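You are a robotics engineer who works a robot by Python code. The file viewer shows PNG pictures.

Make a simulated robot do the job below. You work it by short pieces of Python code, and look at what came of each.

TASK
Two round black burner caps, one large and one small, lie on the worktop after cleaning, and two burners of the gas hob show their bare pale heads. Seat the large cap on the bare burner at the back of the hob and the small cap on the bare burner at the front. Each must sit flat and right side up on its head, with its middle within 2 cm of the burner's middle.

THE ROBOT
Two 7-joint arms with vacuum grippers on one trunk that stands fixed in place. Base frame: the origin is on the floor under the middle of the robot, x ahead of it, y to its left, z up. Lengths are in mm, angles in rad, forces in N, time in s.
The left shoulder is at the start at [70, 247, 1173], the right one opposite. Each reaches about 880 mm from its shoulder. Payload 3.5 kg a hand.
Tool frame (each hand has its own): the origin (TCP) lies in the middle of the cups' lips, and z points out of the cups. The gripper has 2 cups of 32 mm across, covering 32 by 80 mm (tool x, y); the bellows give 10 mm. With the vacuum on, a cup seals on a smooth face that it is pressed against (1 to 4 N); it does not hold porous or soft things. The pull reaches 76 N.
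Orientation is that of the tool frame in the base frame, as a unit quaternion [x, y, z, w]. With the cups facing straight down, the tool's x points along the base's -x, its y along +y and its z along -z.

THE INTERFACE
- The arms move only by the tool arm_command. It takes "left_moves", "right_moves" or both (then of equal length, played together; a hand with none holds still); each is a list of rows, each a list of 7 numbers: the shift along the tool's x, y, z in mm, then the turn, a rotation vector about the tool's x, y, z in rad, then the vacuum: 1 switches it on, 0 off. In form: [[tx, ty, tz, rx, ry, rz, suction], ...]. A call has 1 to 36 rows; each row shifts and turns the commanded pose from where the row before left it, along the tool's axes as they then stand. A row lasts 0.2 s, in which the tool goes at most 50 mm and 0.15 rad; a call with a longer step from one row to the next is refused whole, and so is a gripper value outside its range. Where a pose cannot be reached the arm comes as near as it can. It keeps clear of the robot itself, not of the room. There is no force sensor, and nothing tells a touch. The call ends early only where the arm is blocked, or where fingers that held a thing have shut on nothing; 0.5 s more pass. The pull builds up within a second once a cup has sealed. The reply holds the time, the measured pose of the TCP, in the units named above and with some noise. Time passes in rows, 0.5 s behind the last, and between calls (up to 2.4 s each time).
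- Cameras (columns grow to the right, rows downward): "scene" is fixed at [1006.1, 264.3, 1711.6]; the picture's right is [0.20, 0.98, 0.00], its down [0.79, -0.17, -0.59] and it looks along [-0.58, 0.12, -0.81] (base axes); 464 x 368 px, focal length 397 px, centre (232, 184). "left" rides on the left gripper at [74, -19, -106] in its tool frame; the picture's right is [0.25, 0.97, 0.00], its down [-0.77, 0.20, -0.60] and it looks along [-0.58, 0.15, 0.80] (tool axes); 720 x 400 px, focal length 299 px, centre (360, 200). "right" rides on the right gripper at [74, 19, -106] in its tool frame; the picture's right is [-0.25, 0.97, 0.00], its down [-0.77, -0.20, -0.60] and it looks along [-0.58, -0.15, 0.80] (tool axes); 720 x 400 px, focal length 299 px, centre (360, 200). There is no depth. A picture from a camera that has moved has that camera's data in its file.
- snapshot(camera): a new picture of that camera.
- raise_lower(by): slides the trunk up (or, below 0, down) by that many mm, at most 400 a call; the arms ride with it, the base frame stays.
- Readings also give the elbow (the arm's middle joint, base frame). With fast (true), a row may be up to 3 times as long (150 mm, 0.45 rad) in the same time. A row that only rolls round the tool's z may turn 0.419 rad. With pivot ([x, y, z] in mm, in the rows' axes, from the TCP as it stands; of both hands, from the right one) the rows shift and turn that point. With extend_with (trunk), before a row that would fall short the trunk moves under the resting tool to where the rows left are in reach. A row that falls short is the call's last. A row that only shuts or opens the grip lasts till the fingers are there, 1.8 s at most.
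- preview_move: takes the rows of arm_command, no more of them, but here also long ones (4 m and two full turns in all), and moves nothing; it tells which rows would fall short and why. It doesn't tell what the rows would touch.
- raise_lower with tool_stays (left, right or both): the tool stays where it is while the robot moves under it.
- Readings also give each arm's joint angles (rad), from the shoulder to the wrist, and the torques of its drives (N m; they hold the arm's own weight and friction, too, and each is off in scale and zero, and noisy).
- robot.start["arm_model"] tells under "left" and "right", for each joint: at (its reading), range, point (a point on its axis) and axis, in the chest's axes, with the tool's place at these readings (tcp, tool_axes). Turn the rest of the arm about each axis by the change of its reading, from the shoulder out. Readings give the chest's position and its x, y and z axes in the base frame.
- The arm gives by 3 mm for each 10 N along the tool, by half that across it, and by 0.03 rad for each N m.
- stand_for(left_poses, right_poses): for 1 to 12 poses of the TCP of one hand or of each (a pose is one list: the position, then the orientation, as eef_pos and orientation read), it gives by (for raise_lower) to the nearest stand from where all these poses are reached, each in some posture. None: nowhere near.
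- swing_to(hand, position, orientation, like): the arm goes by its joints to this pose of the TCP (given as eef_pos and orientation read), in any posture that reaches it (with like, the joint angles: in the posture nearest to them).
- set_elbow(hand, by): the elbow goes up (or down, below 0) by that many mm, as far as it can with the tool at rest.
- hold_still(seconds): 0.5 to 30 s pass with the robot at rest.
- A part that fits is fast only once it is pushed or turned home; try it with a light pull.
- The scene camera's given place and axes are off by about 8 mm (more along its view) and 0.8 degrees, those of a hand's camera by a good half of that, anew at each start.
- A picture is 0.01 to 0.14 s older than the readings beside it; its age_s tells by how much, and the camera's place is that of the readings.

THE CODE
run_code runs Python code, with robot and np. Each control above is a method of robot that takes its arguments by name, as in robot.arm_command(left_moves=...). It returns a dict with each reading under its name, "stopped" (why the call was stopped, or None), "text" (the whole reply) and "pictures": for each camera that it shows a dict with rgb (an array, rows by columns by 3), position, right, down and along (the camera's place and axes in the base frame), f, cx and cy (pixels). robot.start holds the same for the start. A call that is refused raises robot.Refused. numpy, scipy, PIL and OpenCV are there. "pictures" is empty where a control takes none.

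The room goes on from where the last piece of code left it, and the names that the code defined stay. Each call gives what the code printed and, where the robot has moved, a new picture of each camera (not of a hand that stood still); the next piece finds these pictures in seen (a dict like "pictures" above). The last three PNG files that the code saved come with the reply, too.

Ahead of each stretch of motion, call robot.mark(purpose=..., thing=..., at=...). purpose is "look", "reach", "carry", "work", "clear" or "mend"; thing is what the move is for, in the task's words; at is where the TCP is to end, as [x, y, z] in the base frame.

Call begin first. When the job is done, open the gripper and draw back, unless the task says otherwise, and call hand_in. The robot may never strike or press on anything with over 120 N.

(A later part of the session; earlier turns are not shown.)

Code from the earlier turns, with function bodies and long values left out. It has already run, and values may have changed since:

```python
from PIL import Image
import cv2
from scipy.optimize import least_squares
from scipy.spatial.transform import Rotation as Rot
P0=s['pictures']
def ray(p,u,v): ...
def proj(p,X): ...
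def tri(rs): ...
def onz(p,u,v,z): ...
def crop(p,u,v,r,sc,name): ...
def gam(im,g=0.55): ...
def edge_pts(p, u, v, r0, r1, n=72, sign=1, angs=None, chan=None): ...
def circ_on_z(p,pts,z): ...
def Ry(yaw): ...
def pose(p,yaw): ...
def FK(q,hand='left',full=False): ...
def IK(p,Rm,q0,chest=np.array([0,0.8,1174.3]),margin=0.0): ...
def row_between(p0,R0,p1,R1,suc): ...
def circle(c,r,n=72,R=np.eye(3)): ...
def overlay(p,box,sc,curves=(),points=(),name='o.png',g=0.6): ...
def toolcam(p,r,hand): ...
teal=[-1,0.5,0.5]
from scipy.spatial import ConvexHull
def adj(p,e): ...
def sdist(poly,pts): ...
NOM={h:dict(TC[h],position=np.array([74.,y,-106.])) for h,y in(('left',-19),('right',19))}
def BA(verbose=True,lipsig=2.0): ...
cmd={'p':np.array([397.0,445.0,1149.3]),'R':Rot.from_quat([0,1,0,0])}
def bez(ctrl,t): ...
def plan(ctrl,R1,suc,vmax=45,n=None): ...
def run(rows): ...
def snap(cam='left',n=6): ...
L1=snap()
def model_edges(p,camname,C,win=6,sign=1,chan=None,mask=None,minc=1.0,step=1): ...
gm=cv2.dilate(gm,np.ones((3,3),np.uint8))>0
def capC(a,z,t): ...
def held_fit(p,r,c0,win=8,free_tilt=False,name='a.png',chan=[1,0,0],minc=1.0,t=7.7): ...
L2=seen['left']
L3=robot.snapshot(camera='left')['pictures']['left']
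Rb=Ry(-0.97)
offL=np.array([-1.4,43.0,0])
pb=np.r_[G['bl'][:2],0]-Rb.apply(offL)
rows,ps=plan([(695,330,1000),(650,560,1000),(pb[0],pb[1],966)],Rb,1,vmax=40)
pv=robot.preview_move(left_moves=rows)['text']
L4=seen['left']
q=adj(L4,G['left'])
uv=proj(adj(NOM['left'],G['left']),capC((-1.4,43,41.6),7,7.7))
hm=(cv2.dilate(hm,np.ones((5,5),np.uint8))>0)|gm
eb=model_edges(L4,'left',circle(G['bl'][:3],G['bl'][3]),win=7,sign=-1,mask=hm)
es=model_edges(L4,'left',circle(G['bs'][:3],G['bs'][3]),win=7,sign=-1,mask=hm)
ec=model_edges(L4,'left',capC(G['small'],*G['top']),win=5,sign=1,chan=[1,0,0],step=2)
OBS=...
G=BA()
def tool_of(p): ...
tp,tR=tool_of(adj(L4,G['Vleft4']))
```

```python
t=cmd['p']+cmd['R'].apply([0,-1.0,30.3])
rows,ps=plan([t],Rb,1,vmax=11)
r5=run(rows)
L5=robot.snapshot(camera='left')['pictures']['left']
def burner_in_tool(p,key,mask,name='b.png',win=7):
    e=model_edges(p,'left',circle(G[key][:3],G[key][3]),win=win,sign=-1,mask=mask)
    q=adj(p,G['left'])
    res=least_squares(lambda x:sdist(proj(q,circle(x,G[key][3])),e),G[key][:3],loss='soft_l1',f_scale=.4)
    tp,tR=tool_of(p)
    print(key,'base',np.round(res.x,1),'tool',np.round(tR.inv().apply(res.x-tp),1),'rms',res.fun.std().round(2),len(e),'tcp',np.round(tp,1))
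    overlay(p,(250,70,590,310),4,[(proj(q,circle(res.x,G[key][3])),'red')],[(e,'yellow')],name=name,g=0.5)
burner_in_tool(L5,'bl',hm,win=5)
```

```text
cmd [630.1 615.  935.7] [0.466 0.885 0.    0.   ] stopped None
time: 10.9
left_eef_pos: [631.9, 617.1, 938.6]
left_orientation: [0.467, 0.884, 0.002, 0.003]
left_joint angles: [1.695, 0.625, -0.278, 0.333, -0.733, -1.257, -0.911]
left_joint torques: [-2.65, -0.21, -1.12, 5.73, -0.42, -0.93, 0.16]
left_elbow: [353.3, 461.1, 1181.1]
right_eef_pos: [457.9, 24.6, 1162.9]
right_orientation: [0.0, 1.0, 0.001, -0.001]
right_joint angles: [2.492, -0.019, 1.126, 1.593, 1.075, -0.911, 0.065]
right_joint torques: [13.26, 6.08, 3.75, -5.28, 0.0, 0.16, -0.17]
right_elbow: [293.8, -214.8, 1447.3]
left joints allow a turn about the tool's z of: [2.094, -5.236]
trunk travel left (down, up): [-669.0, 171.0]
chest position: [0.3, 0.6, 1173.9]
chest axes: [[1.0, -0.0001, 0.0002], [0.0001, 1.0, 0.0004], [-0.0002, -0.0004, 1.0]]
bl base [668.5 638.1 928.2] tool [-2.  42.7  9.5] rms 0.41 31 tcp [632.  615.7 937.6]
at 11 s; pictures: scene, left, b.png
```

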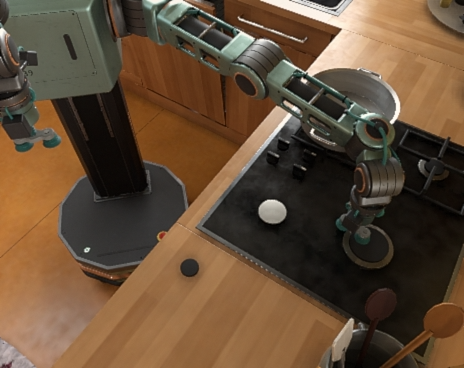

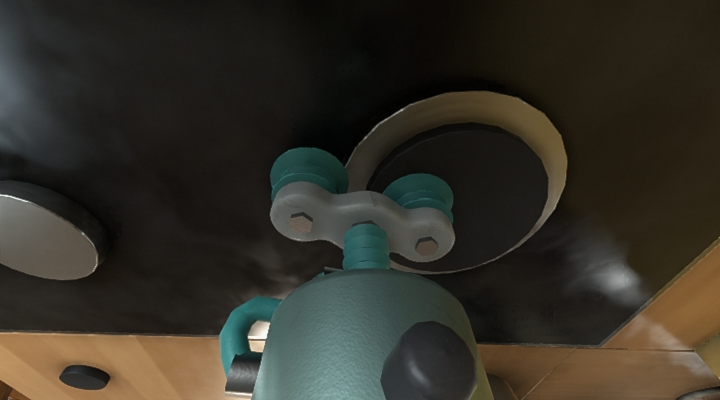

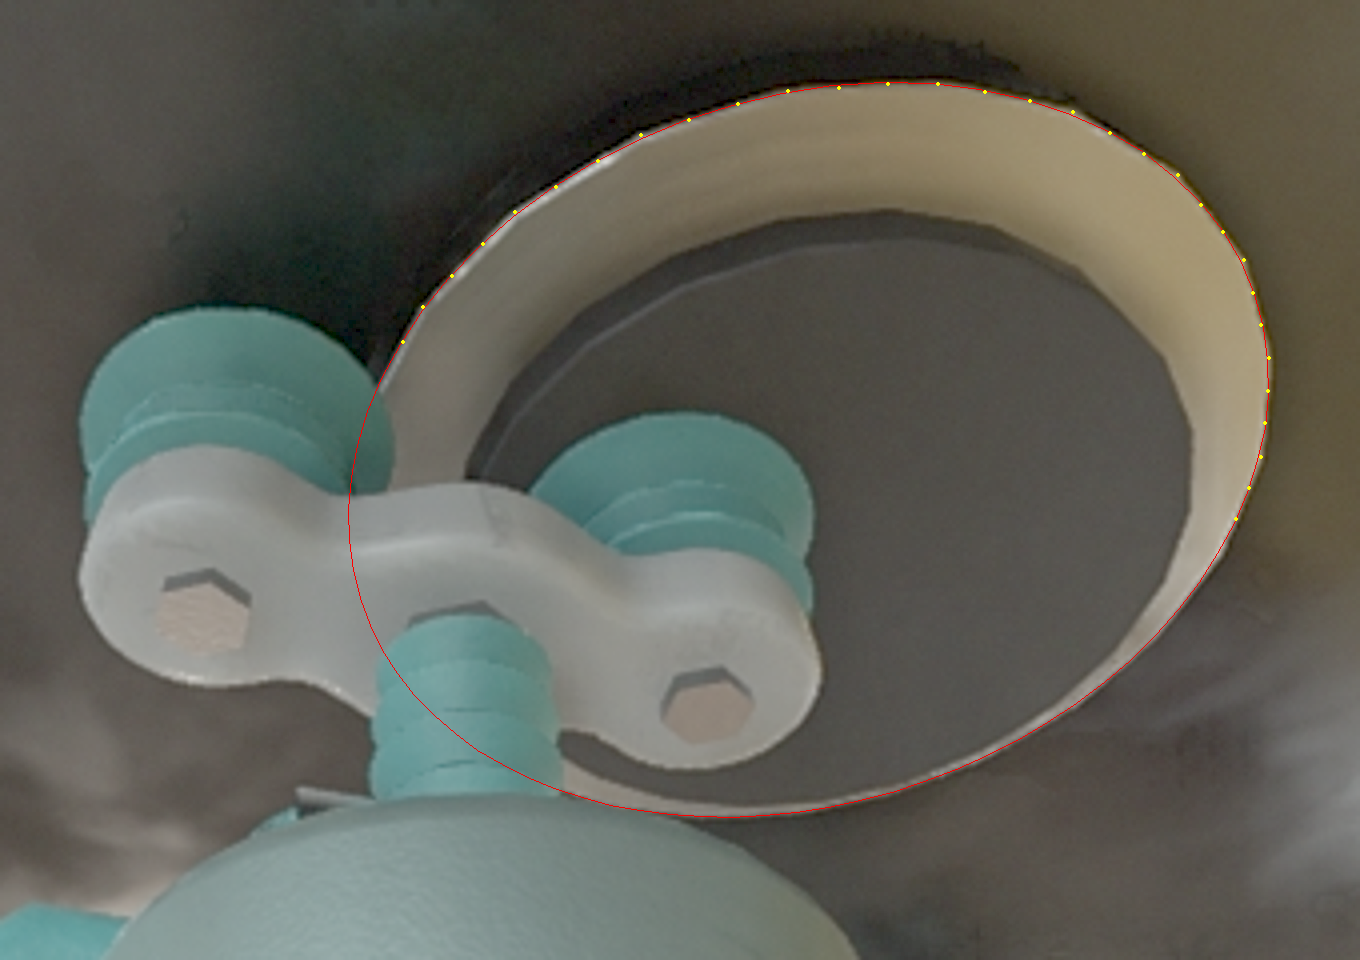

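```python
L5=seen['left']
hm2=np.zeros((400,720),np.uint8)
uv=proj(adj(NOM['left'],G['left']),capC((-1.4,43,39),8,7.7)); cv2.fillConvexPoly(hm2,uv[ConvexHull(uv).vertices].astype(np.int32),1)
burner_in_tool(L5,'bl',(hm2>0)|gm,win=3.5)
held_fit(L5,41.6,(-1.4,43,0),win=3,name='a.png');held_fit(L5,41.6,(-1.4,43,0),win=3,free_tilt=True,name='a.png')
for nm,p in [('0',P0['left']),('1',L1),('2',L2),('3',L3),('4',L4),('5',L5)]:
    e=edge_pts(p,419,203,20,45,sign=-1,angs=np.radians(np.arange(200,355,5)),chan=teal)
    e2=edge_pts(p,310,183,22,48,sign=-1,angs=np.radians(np.arange(175,365,5)),chan=teal)
    print(nm,e.mean(0).round(2),e2.mean(0).round(2))
```

```text
bl base [668.4 638.1 928.3] tool [-2.  42.7  9.4] rms 0.38 42 tcp [632.  615.7 937.6]
cap top centre in tool frame [-1.544 43.111  0.768] rms 0.23 53
cap top centre in tool frame [-1.445 42.876  0.419  0.003  0.006] rms 0.2 53
0 [421.44 180.78] [308.07 161.04]
1 [421.44 180.82] [308.16 161.33]
2 [421.52 181.16] [308.17 161.27]
3 [421.43 180.93] [308.14 161.31]
4 [421.17 180.15] [308.06 160.59]
5 [421.16 180.18] [308.12 160.43]
at 11 s; pictures: b.png, a.png
```

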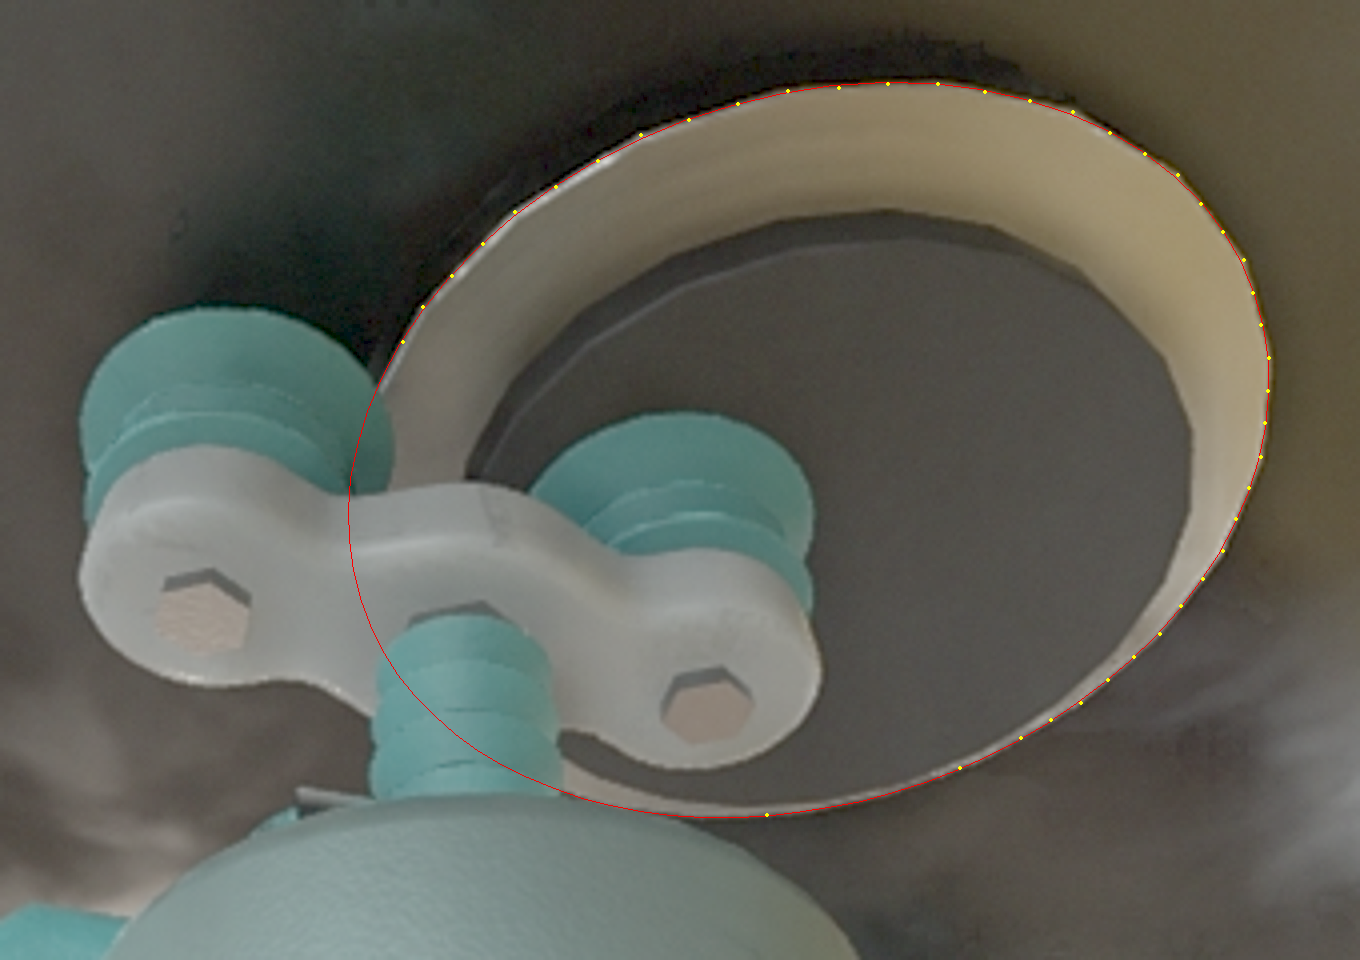

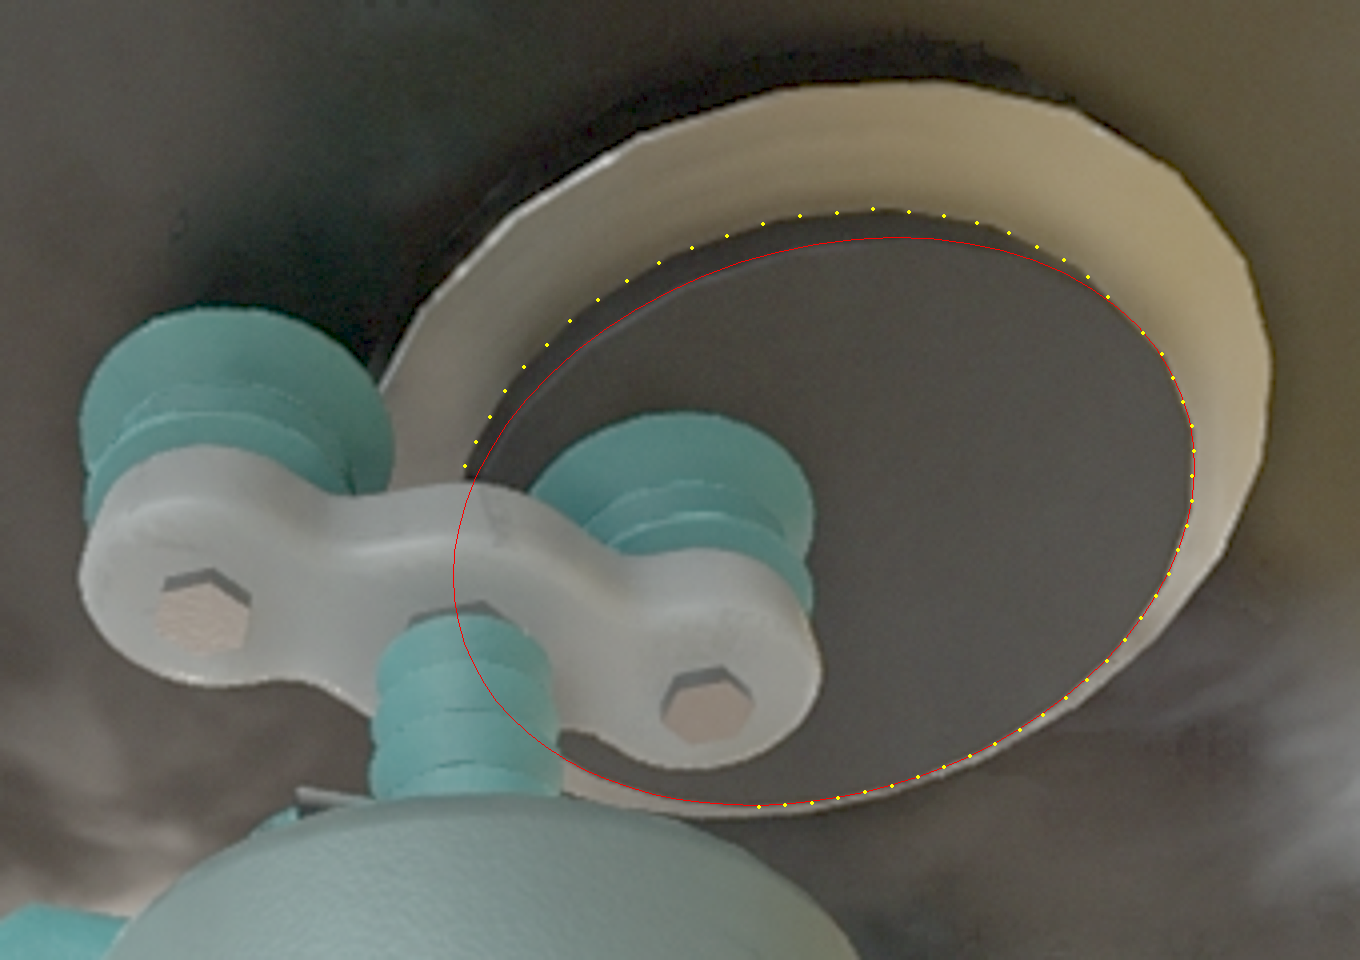

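```python
t=cmd['p']+[-2,-6,28]
robot.mark(purpose='clear',thing='large burner cap',at=list(map(float,t)))
rows,ps=plan([cmd['p']+[0,0,18],t],Rb,0,vmax=16)
r6=run([[0,0,0,0,0,0,0]]*3+rows)
L6=robot.snapshot(camera='left')['pictures']['left']
Image.fromarray(L6['rgb']).save('released.png')
if r6['left_joint torques'][0]>15:
    pS=np.r_[G['small'][:2],0]-Rb.apply([0,24,0])
    robot.mark(purpose='reach',thing='small burner cap',at=[float(pS[0]),float(pS[1]),916.0])
    rows,ps=plan([(620,560,1005),(pS[0],pS[1]+25,1015),(pS[0],pS[1],948)],Rb,0,vmax=46)
    pv=robot.preview_move(left_moves=rows)['text']; print(len(rows),pv)
    if 'every row' in pv: r7=run(rows)
```

```text
cmd [628.1 609.  963.7] [0.466 0.885 0.    0.   ] stopped None
time: 12.7
left_eef_pos: [626.8, 609.6, 964.2]
left_orientation: [0.466, 0.885, 0.002, -0.001]
left_joint angles: [1.763, 0.614, -0.367, 0.361, -0.902, -1.251, -0.757]
left_joint torques: [21.52, -2.86, -0.19, -6.91, -0.11, -0.19, 0.14]
left_elbow: [354.4, 461.7, 1197.2]
right_eef_pos: [458.0, 24.9, 1162.8]
right_orientation: [0.0, 1.0, 0.0, -0.002]
right_joint angles: [2.494, -0.021, 1.126, 1.59, 1.075, -0.916, 0.063]
right_joint torques: [13.92, 6.17, 3.82, -5.08, 0.0, 0.14, -0.16]
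right_elbow: [295.4, -210.1, 1449.0]
left joints allow a turn about the tool's z of: [2.269, -5.411]
trunk travel left (down, up): [-669.0, 171.0]
chest position: [0.6, -0.7, 1173.7]
chest axes: [[1.0, 0.0, 0.0], [0.0, 1.0, 0.0001], [0.0, -0.0001, 1.0]]
12 every row is in reach
cmd [615.8 240.3 948. ] [0.466 0.885 0.    0.   ] stopped None
time: 15.6
left_eef_pos: [613.9, 240.6, 949.5]
left_orientation: [0.467, 0.884, -0.002, 0.0]
left_joint angles: [2.086, -0.346, -0.651, 1.426, -0.906, -0.574, -0.45]
left_joint torques: [20.81, 1.5, -4.57, -5.06, 0.02, -0.07, 0.14]
left_elbow: [380.5, 144.6, 1320.5]
right_eef_pos: [458.2, 25.2, 1162.8]
right_orientation: [0.0, 1.0, 0.0, -0.002]
right_joint angles: [2.494, -0.019, 1.126, 1.592, 1.075, -0.915, 0.063]
right_joint torques: [13.41, 6.54, 4.01, -5.05, -0.03, 0.18, -0.18]
right_elbow: [296.5, -211.1, 1451.7]
left joints allow a turn about the tool's z of: [0.349, -4.712]
trunk travel left (down, up): [-669.0, 171.0]
chest position: [-0.0, 0.3, 1174.5]
chest axes: [[1.0, 0.0, -0.0002], [0.0, 1.0, -0.0001], [0.0002, 0.0001, 1.0]]
at 16 s; pictures: scene, left, released.png
```

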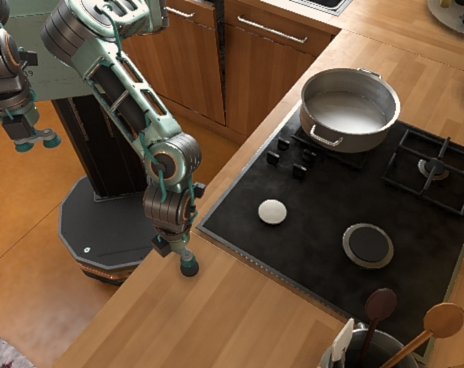

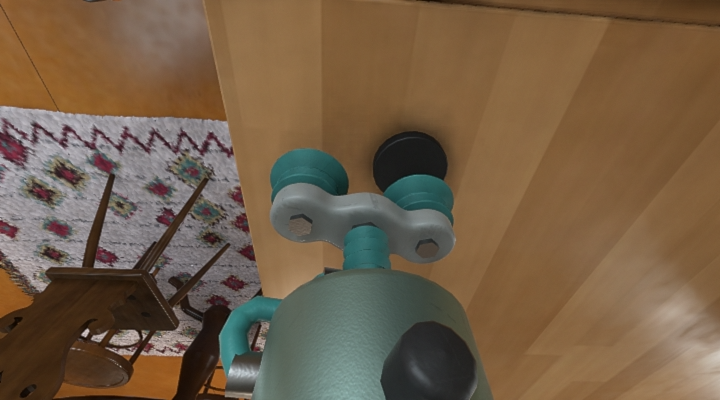

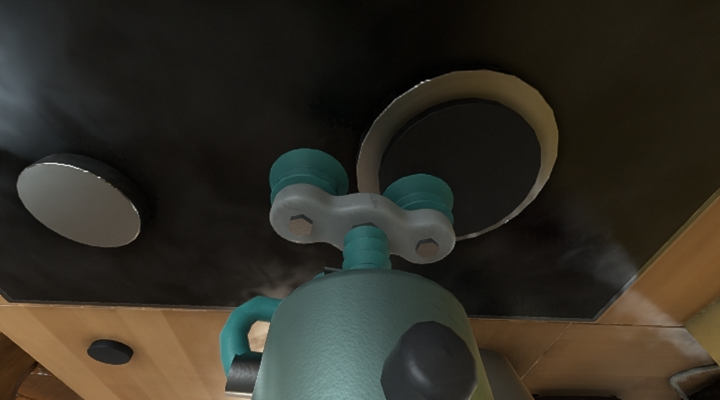

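```python
L7=seen['left']
tp,tR=tool_of(L7); c0=tR.inv().apply(np.r_[G['small'][:2],G['top'][0]]-tp); print(tp,c0)
x=held_fit(L7,G['small'][2],c0,win=5)
e7=model_edges(L7,'left',capC(G['small'],*G['top']),win=5,mask=gm,chan=[1,0,0])
OBS+=[dict(obj='small',cam='left',p=L7,pts=e7,view='left7')]
G=BA(False); print(G['small'],G['top'],G['bs'],G['left'],G['Vleft7'])
tp,tR=tool_of(adj(L7,G['Vleft7'])); print(tp,tR.inv().apply(np.r_[G['small'][:2],G['top'][0]]-tp))
```

```text
[613.18768747 240.09509299 948.92400794] [-1.26353407 26.32529988 31.31253825]
cap top centre in tool frame [-0.888 25.95  30.082] rms 0.19 47
[635.47778354 253.87535206  19.75133596] [917.7858628    7.63362261] [543.54497051 458.35264357 929.32725577  32.11212607] [-3.05343815 -0.42597064  0.33396399  0.00173029  0.00498988  0.00228494] [ 0.08029454 -0.13138475  0.29375794  0.00013867  0.00005887  0.00000998]
[613.28904213 240.12298249 948.59986228] [-1.17752178 26.12466745 30.77475705]
at 16 s; pictures: a.png
```

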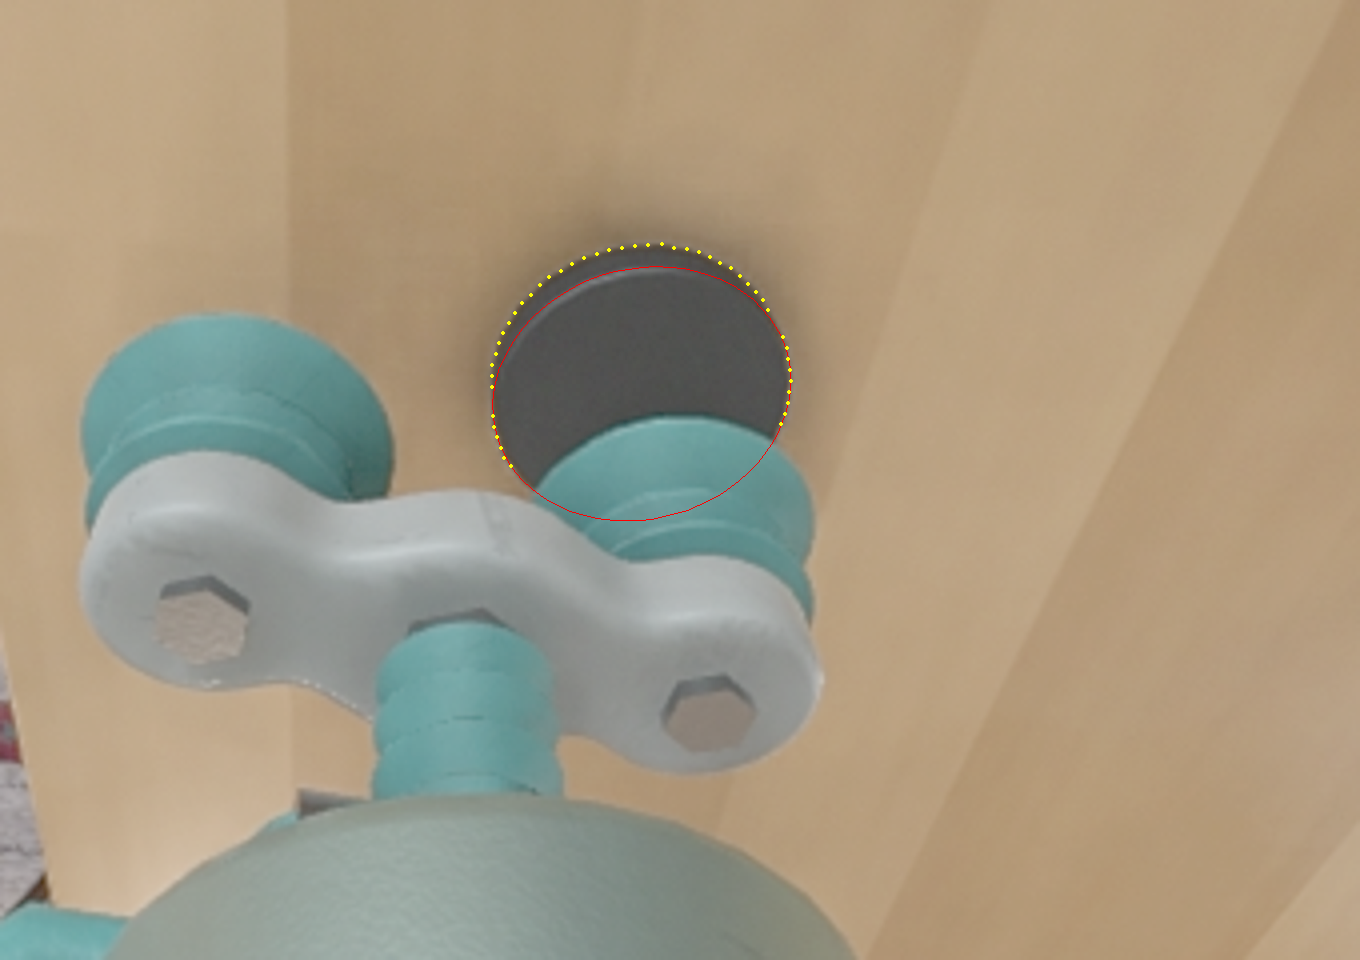

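```python
t=cmd['p']+cmd['R'].apply([-0.8,1.4,0]); t[2]=915.4
rows,ps=plan([t],Rb,0,vmax=12)
rows[-1][6]=1
r8=run(rows+[[0,0,0,0,0,0,1]]*2)
L8=robot.snapshot(camera='left')['pictures']['left']
x=held_fit(L8,G['small'][2],(0,24,0),win=4)
```

```text
cmd [617.4 240.4 915.4] [0.466 0.885 0.    0.   ] stopped None
time: 16.9
left_eef_pos: [616.3, 241.5, 917.2]
left_orientation: [0.467, 0.884, 0.008, 0.005]
left_joint angles: [2.063, -0.309, -0.539, 1.44, -0.735, -0.555, -0.534]
left_joint torques: [-0.27, 0.77, 2.75, 2.95, -0.67, -0.37, 0.08]
left_elbow: [387.9, 156.0, 1313.4]
right_eef_pos: [457.8, 24.8, 1162.8]
right_orientation: [0.0, 1.0, 0.0, -0.001]
right_joint angles: [2.492, -0.019, 1.126, 1.592, 1.075, -0.913, 0.065]
right_joint torques: [14.26, 5.71, 3.76, -5.36, 0.09, 0.06, -0.23]
right_elbow: [296.5, -211.1, 1451.7]
left joints allow a turn about the tool's z of: [1.222, -4.712]
trunk travel left (down, up): [-669.0, 171.0]
chest position: [-0.4, -0.2, 1174.7]
chest axes: [[1.0, 0.0001, 0.0002], [-0.0001, 1.0, 0.0002], [-0.0002, -0.0002, 1.0]]
cap top centre in tool frame [ 0.664 23.162 -1.517] rms 0.19 33
at 17 s; pictures: scene, left, a.png
```

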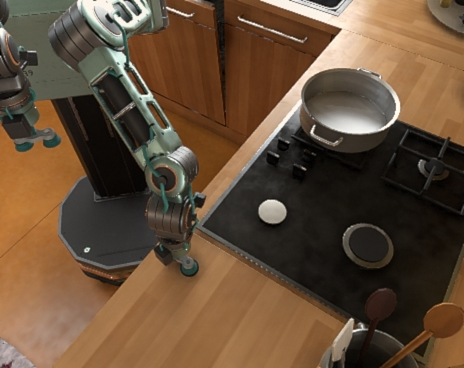

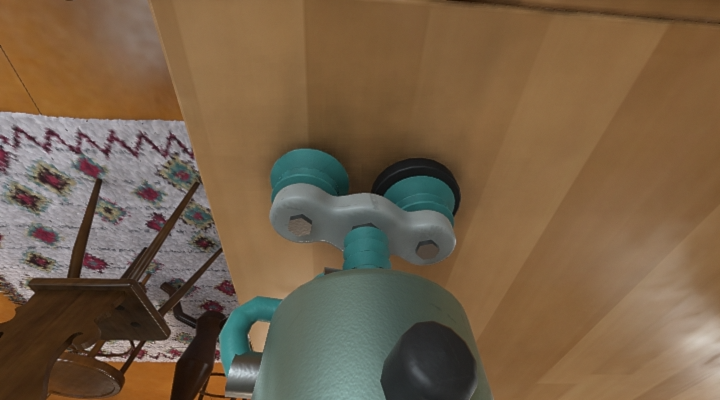

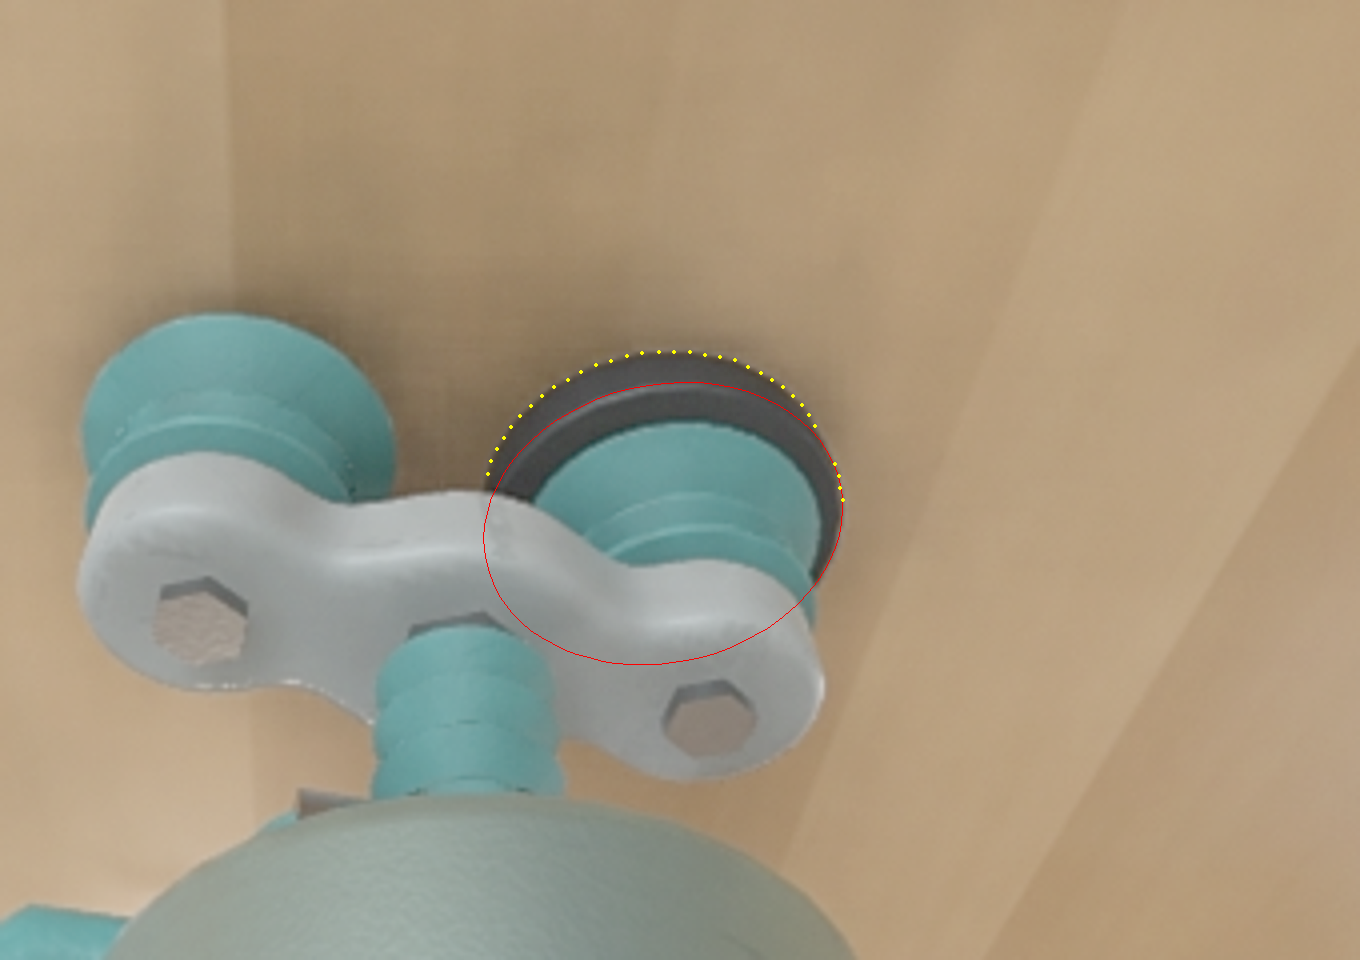

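```python
pf=np.r_[G['bs'][:2],0]-Rb.apply([0.6,23.3,0])
robot.mark(purpose='carry',thing='small burner cap',at=[float(pf[0]),float(pf[1]),936.0])
rows,ps=plan([cmd['p']+[0,0,85],(pf[0]+4,pf[1]-10,1005),(pf[0],pf[1],957)],Rb,1,vmax=36)
pv=robot.preview_move(left_moves=rows)['text']; print(len(rows),pv,np.round(ps))
if 'every row' in pv:
    r9=run(rows)
    L9=robot.snapshot(camera='left')['pictures']['left']
    hs=np.zeros((400,720),np.uint8)
    uv=proj(adj(NOM['left'],G['left']),capC((0.6,23.3,19.8),7.5,7.7)); cv2.fillConvexPoly(hs,uv[ConvexHull(uv).vertices].astype(np.int32),1)
    burner_in_tool(L9,'bs',(hs>0)|gm,win=5)
    held_fit(L9,G['small'][2],(0.6,23.3,0),win=3)
```

```text
11 every row is in reach [[617. 240. 915.]
 [617. 241. 924.]
 [614. 247. 941.]
 [607. 264. 959.]
 [596. 288. 973.]
 [582. 317. 982.]
 [568. 348. 987.]
 [555. 378. 987.]
 [542. 406. 983.]
 [532. 428. 976.]
 [526. 441. 965.]
 [525. 445. 957.]]
cmd [524.7 444.7 957. ] [0.466 0.885 0.    0.   ] stopped None
time: 19.6
left_eef_pos: [525.6, 443.3, 956.9]
left_orientation: [0.465, 0.886, 0.0, -0.001]
left_joint angles: [2.171, -0.031, -0.794, 1.682, -0.761, -0.524, -1.023]
left_joint torques: [1.69, 0.72, 2.59, 3.18, -0.53, -0.75, 0.13]
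left_elbow: [376.1, 256.7, 1357.1]
right_eef_pos: [458.0, 24.9, 1162.8]
right_orientation: [0.0, 1.0, 0.0, -0.001]
right_joint angles: [2.492, -0.019, 1.126, 1.592, 1.075, -0.913, 0.065]
right_joint torques: [14.11, 6.29, 3.8, -5.12, 0.06, 0.13, -0.21]
right_elbow: [296.5, -211.1, 1451.7]
left joints allow a turn about the tool's z of: [2.094, -4.712]
trunk travel left (down, up): [-669.0, 171.0]
chest position: [-0.2, 0.0, 1174.8]
chest axes: [[1.0, 0.0, 0.0], [0.0, 1.0, 0.0001], [0.0, -0.0001, 1.0]]
bs base [544.3 458.9 928.5] tool [ 0.5 25.4 27.4] rms 0.26 37 tcp [523.8 444.  955.9]
cap top centre in tool frame [ 0.34  23.356 -0.542] rms 0.3 34
at 20 s; pictures: scene, left, b.png, a.png
```

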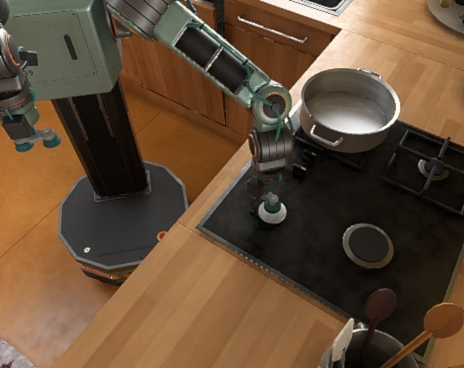

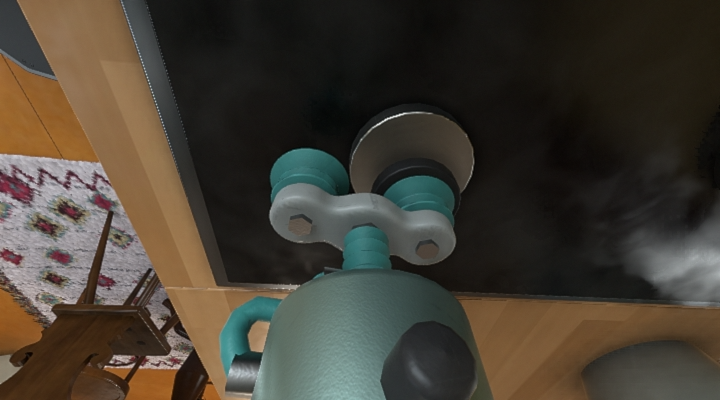

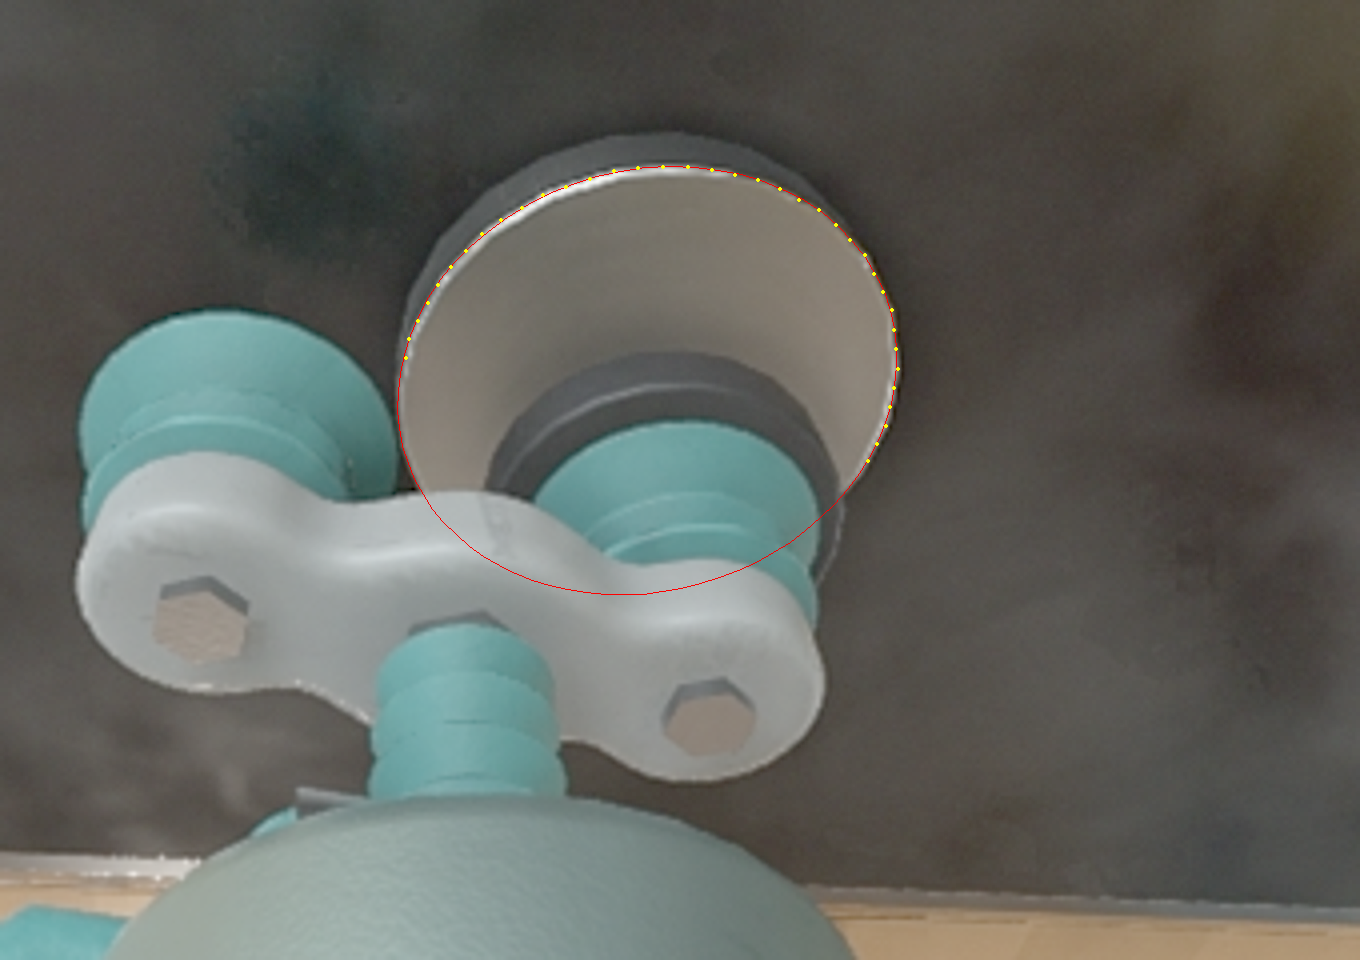

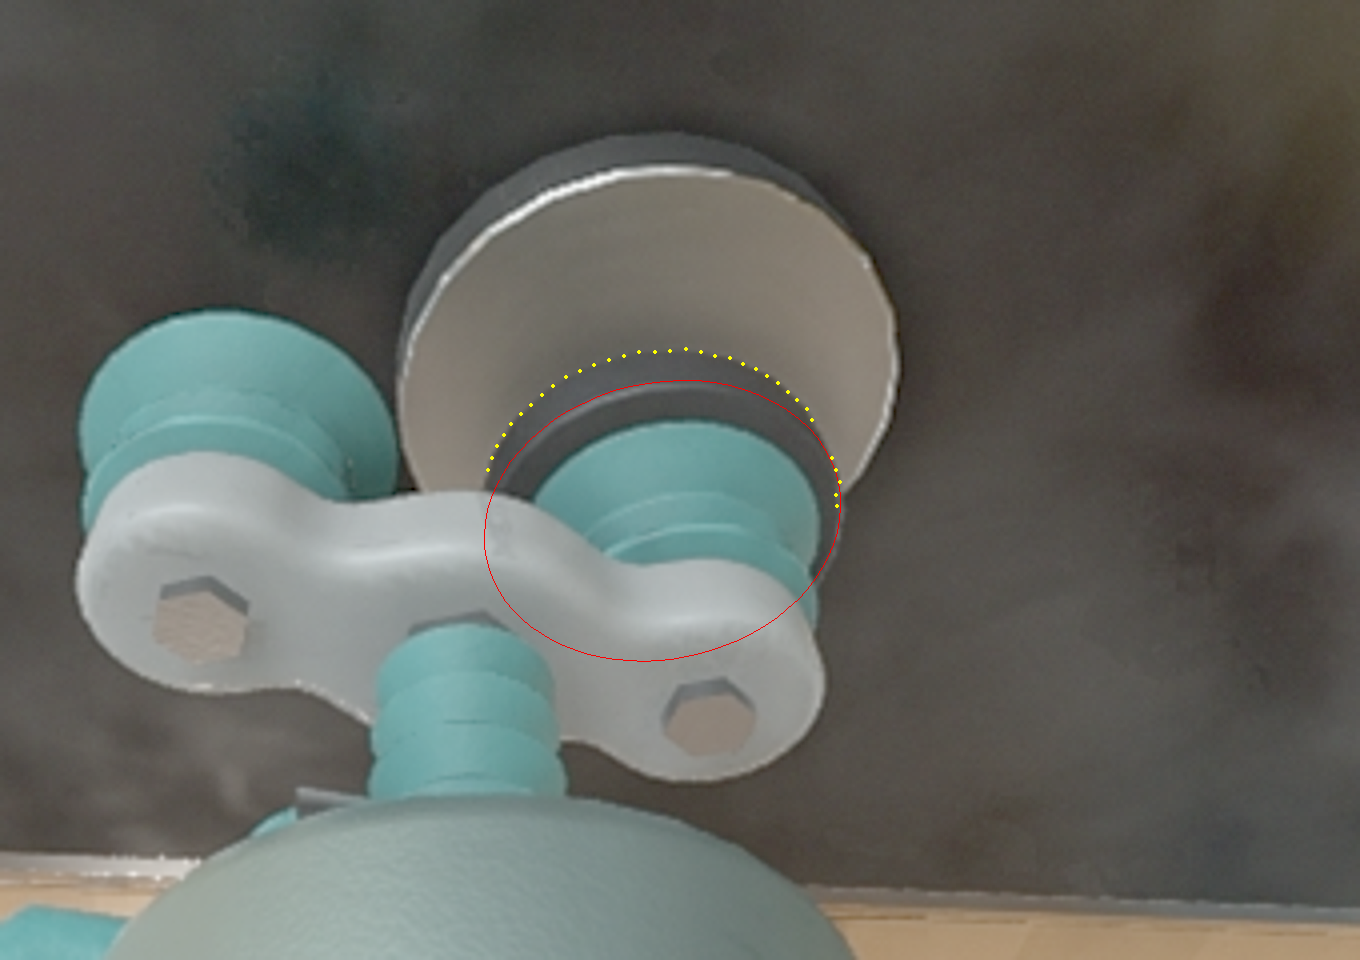

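```python
t=cmd['p']+cmd['R'].apply([0,1.3,22.0])
rows,ps=plan([t],Rb,1,vmax=10)
r10=run(rows)
L10=robot.snapshot(camera='left')['pictures']['left']
burner_in_tool(L10,'bs',(hs>0)|gm,win=5)
held_fit(L10,G['small'][2],(0.6,23.3,0),win=3)
```

```text
cmd [525.7 445.4 935. ] [0.466 0.885 0.    0.   ] stopped None
time: 20.5
left_eef_pos: [526.0, 446.0, 936.7]
left_orientation: [0.465, 0.885, 0.001, -0.001]
left_joint angles: [2.131, -0.017, -0.78, 1.665, -0.749, -0.494, -1.025]
left_joint torques: [0.27, 1.14, 3.33, 3.42, -0.51, -0.83, 0.16]
left_elbow: [387.4, 263.8, 1345.7]
right_eef_pos: [457.7, 24.8, 1163.0]
right_orientation: [0.0, 1.0, 0.0, -0.001]
right_joint angles: [2.492, -0.019, 1.126, 1.592, 1.075, -0.913, 0.065]
right_joint torques: [13.41, 6.06, 3.82, -5.26, 0.01, 0.15, -0.18]
right_elbow: [296.5, -211.1, 1451.7]
left joints allow a turn about the tool's z of: [2.269, -4.887]
trunk travel left (down, up): [-669.0, 171.0]
chest position: [0.0, -0.4, 1173.9]
chest axes: [[1.0, 0.0, 0.0004], [0.0, 1.0, 0.0003], [-0.0004, -0.0003, 1.0]]
bs base [544.4 458.  930.5] tool [-0.2 22.4  7.9] rms 0.25 36 tcp [525.9 445.4 938.4]
cap top centre in tool frame [ 0.833 23.06  -1.518] rms 0.2 34
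at 21 s; pictures: scene, left, b.png, a.png
```

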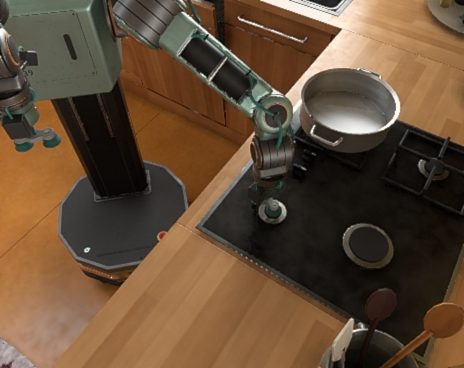

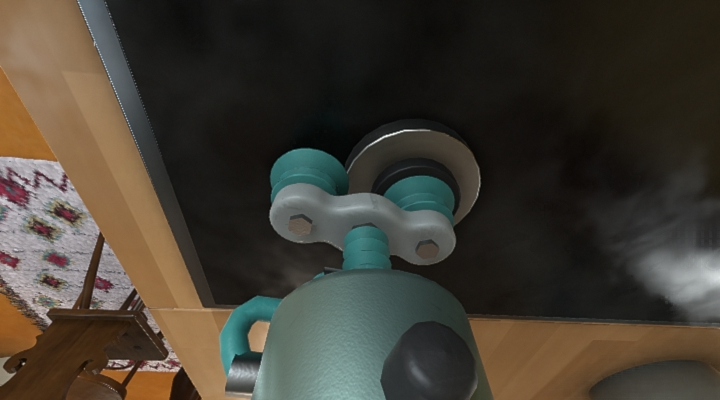

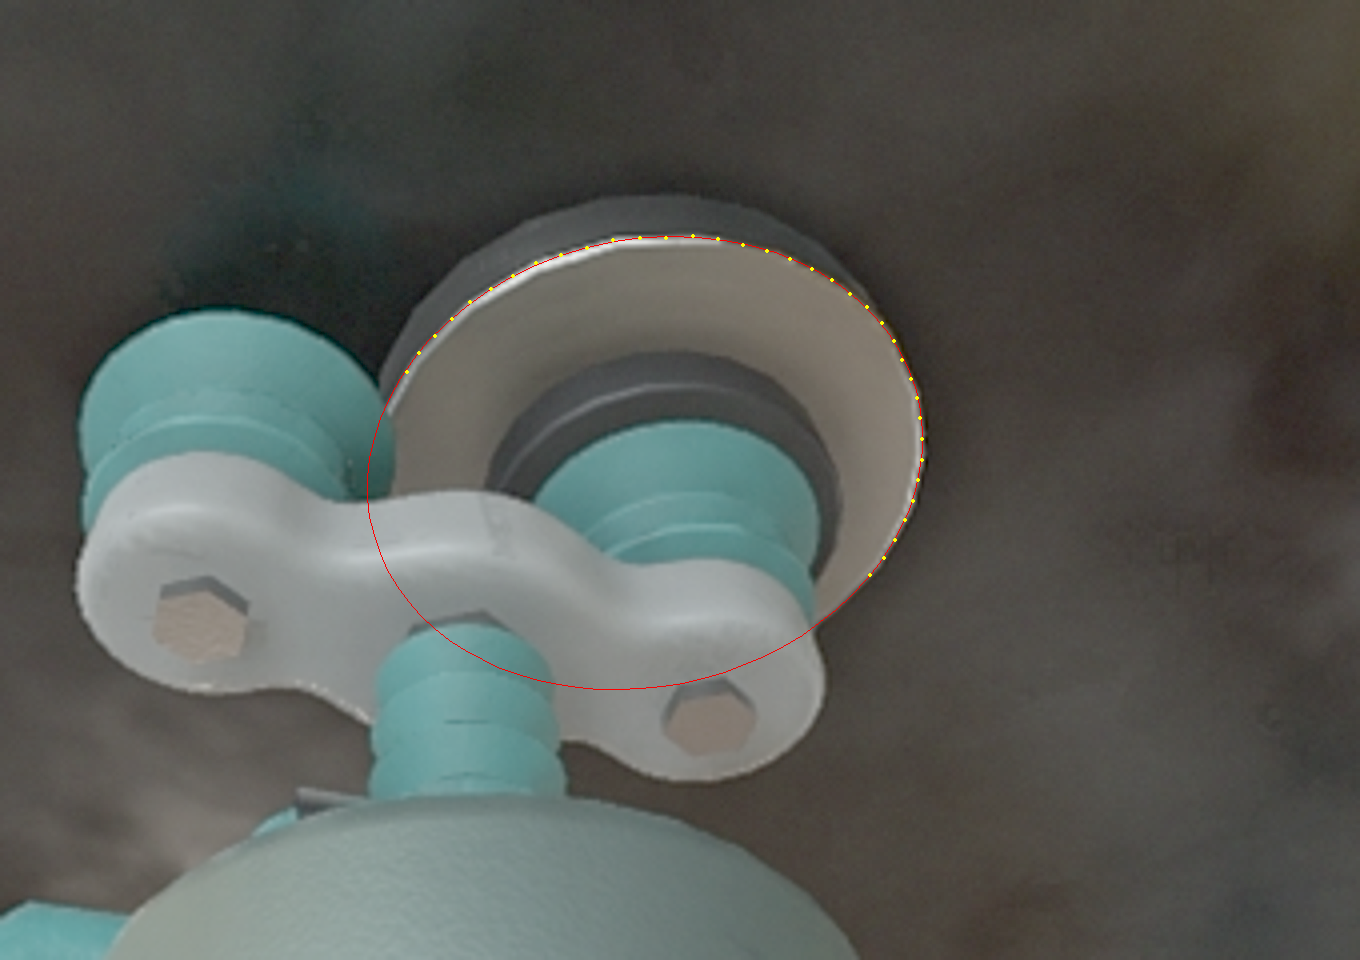

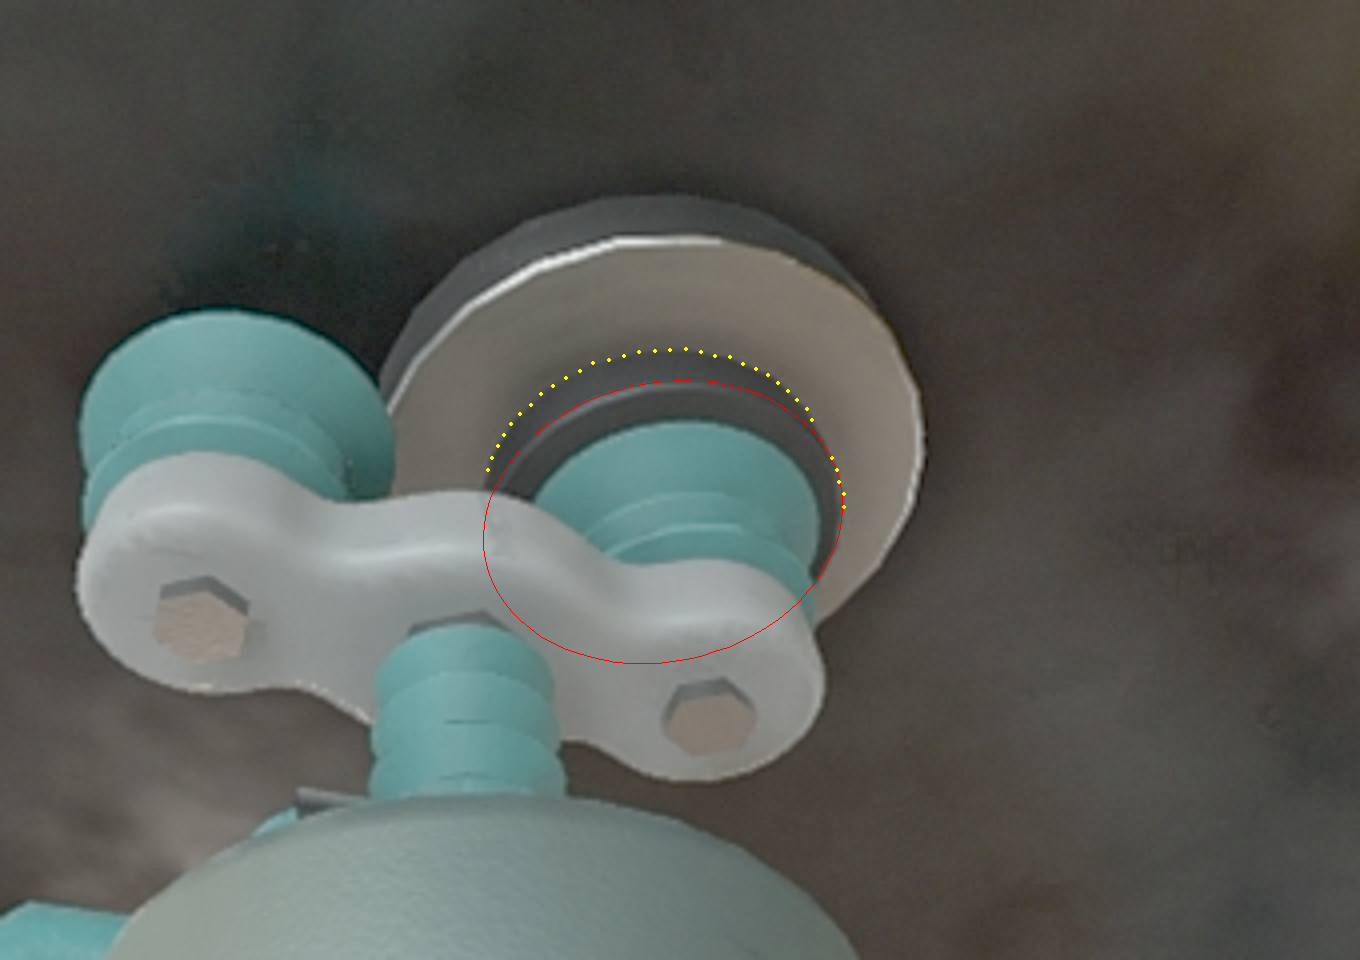

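```python
t=np.array([480,410,1075.])
robot.mark(purpose='clear',thing='small burner cap',at=list(map(float,t)))
rows,ps=plan([cmd['p']+[0,0,80],t],Rb,0,vmax=32)
rows=[[0,0,0,0,0,0,0]]*3+rows
pv=robot.preview_move(left_moves=rows)['text']; print(pv)
if 'every row' in pv: r11=run(rows)
S=robot.snapshot(camera='scene')['pictures']['scene']
q=adj(S,G['scene']); cur=[]; pts=[]
for cap,b in(('small','bs'),('large','bl')):
    z=G[b][2]+8.5
    e=model_edges(S,'scene',capC((*G[b][:2],G[cap][2]),z,7.7),win=2.5)
    res=least_squares(lambda x:sdist(proj(q,capC((*x,G[cap][2]),z,7.7)),e),G[b][:2],loss='soft_l1',f_scale=.4)
    print(cap,'cap',res.x.round(1),'burner',G[b][:2].round(1),'off',np.linalg.norm(res.x-G[b][:2]).round(1),'rms',res.fun.std().round(2))
    pts.append((e,'yellow'))
overlay(S,(230,120,440,300),5,points=pts,name='a.png')
```

```text
every row is in reach
cmd [ 480.  410. 1075.] [0.466 0.885 0.    0.   ] stopped None
time: 23.4
left_eef_pos: [480.7, 410.1, 1074.7]
left_orientation: [0.464, 0.886, 0.002, -0.002]
left_joint angles: [2.45, -0.182, -0.88, 1.862, -0.85, -0.695, -1.03]
left_joint torques: [15.79, -1.96, -4.21, -5.53, -0.16, -0.17, 0.17]
left_elbow: [309.8, 208.6, 1433.7]
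right_eef_pos: [458.1, 25.1, 1162.7]
right_orientation: [0.0, 1.0, 0.0, -0.002]
right_joint angles: [2.494, -0.021, 1.126, 1.59, 1.075, -0.915, 0.063]
right_joint torques: [13.67, 6.57, 3.83, -5.18, 0.03, 0.1, -0.2]
right_elbow: [293.7, -209.7, 1453.6]
left joints allow a turn about the tool's z of: [2.094, -4.363]
trunk travel left (down, up): [-669.0, 171.0]
chest position: [-0.3, -0.9, 1172.8]
chest axes: [[1.0, 0.0, -0.0001], [0.0, 1.0, -0.0001], [0.0001, 0.0001, 1.0]]
small cap [545.4 459.2] burner [543.5 458.4] off 2.0 rms 0.14
large cap [668.1 638.6] burner [667.7 638.7] off 0.4 rms 0.12
at 23 s; pictures: scene, left, a.png
```

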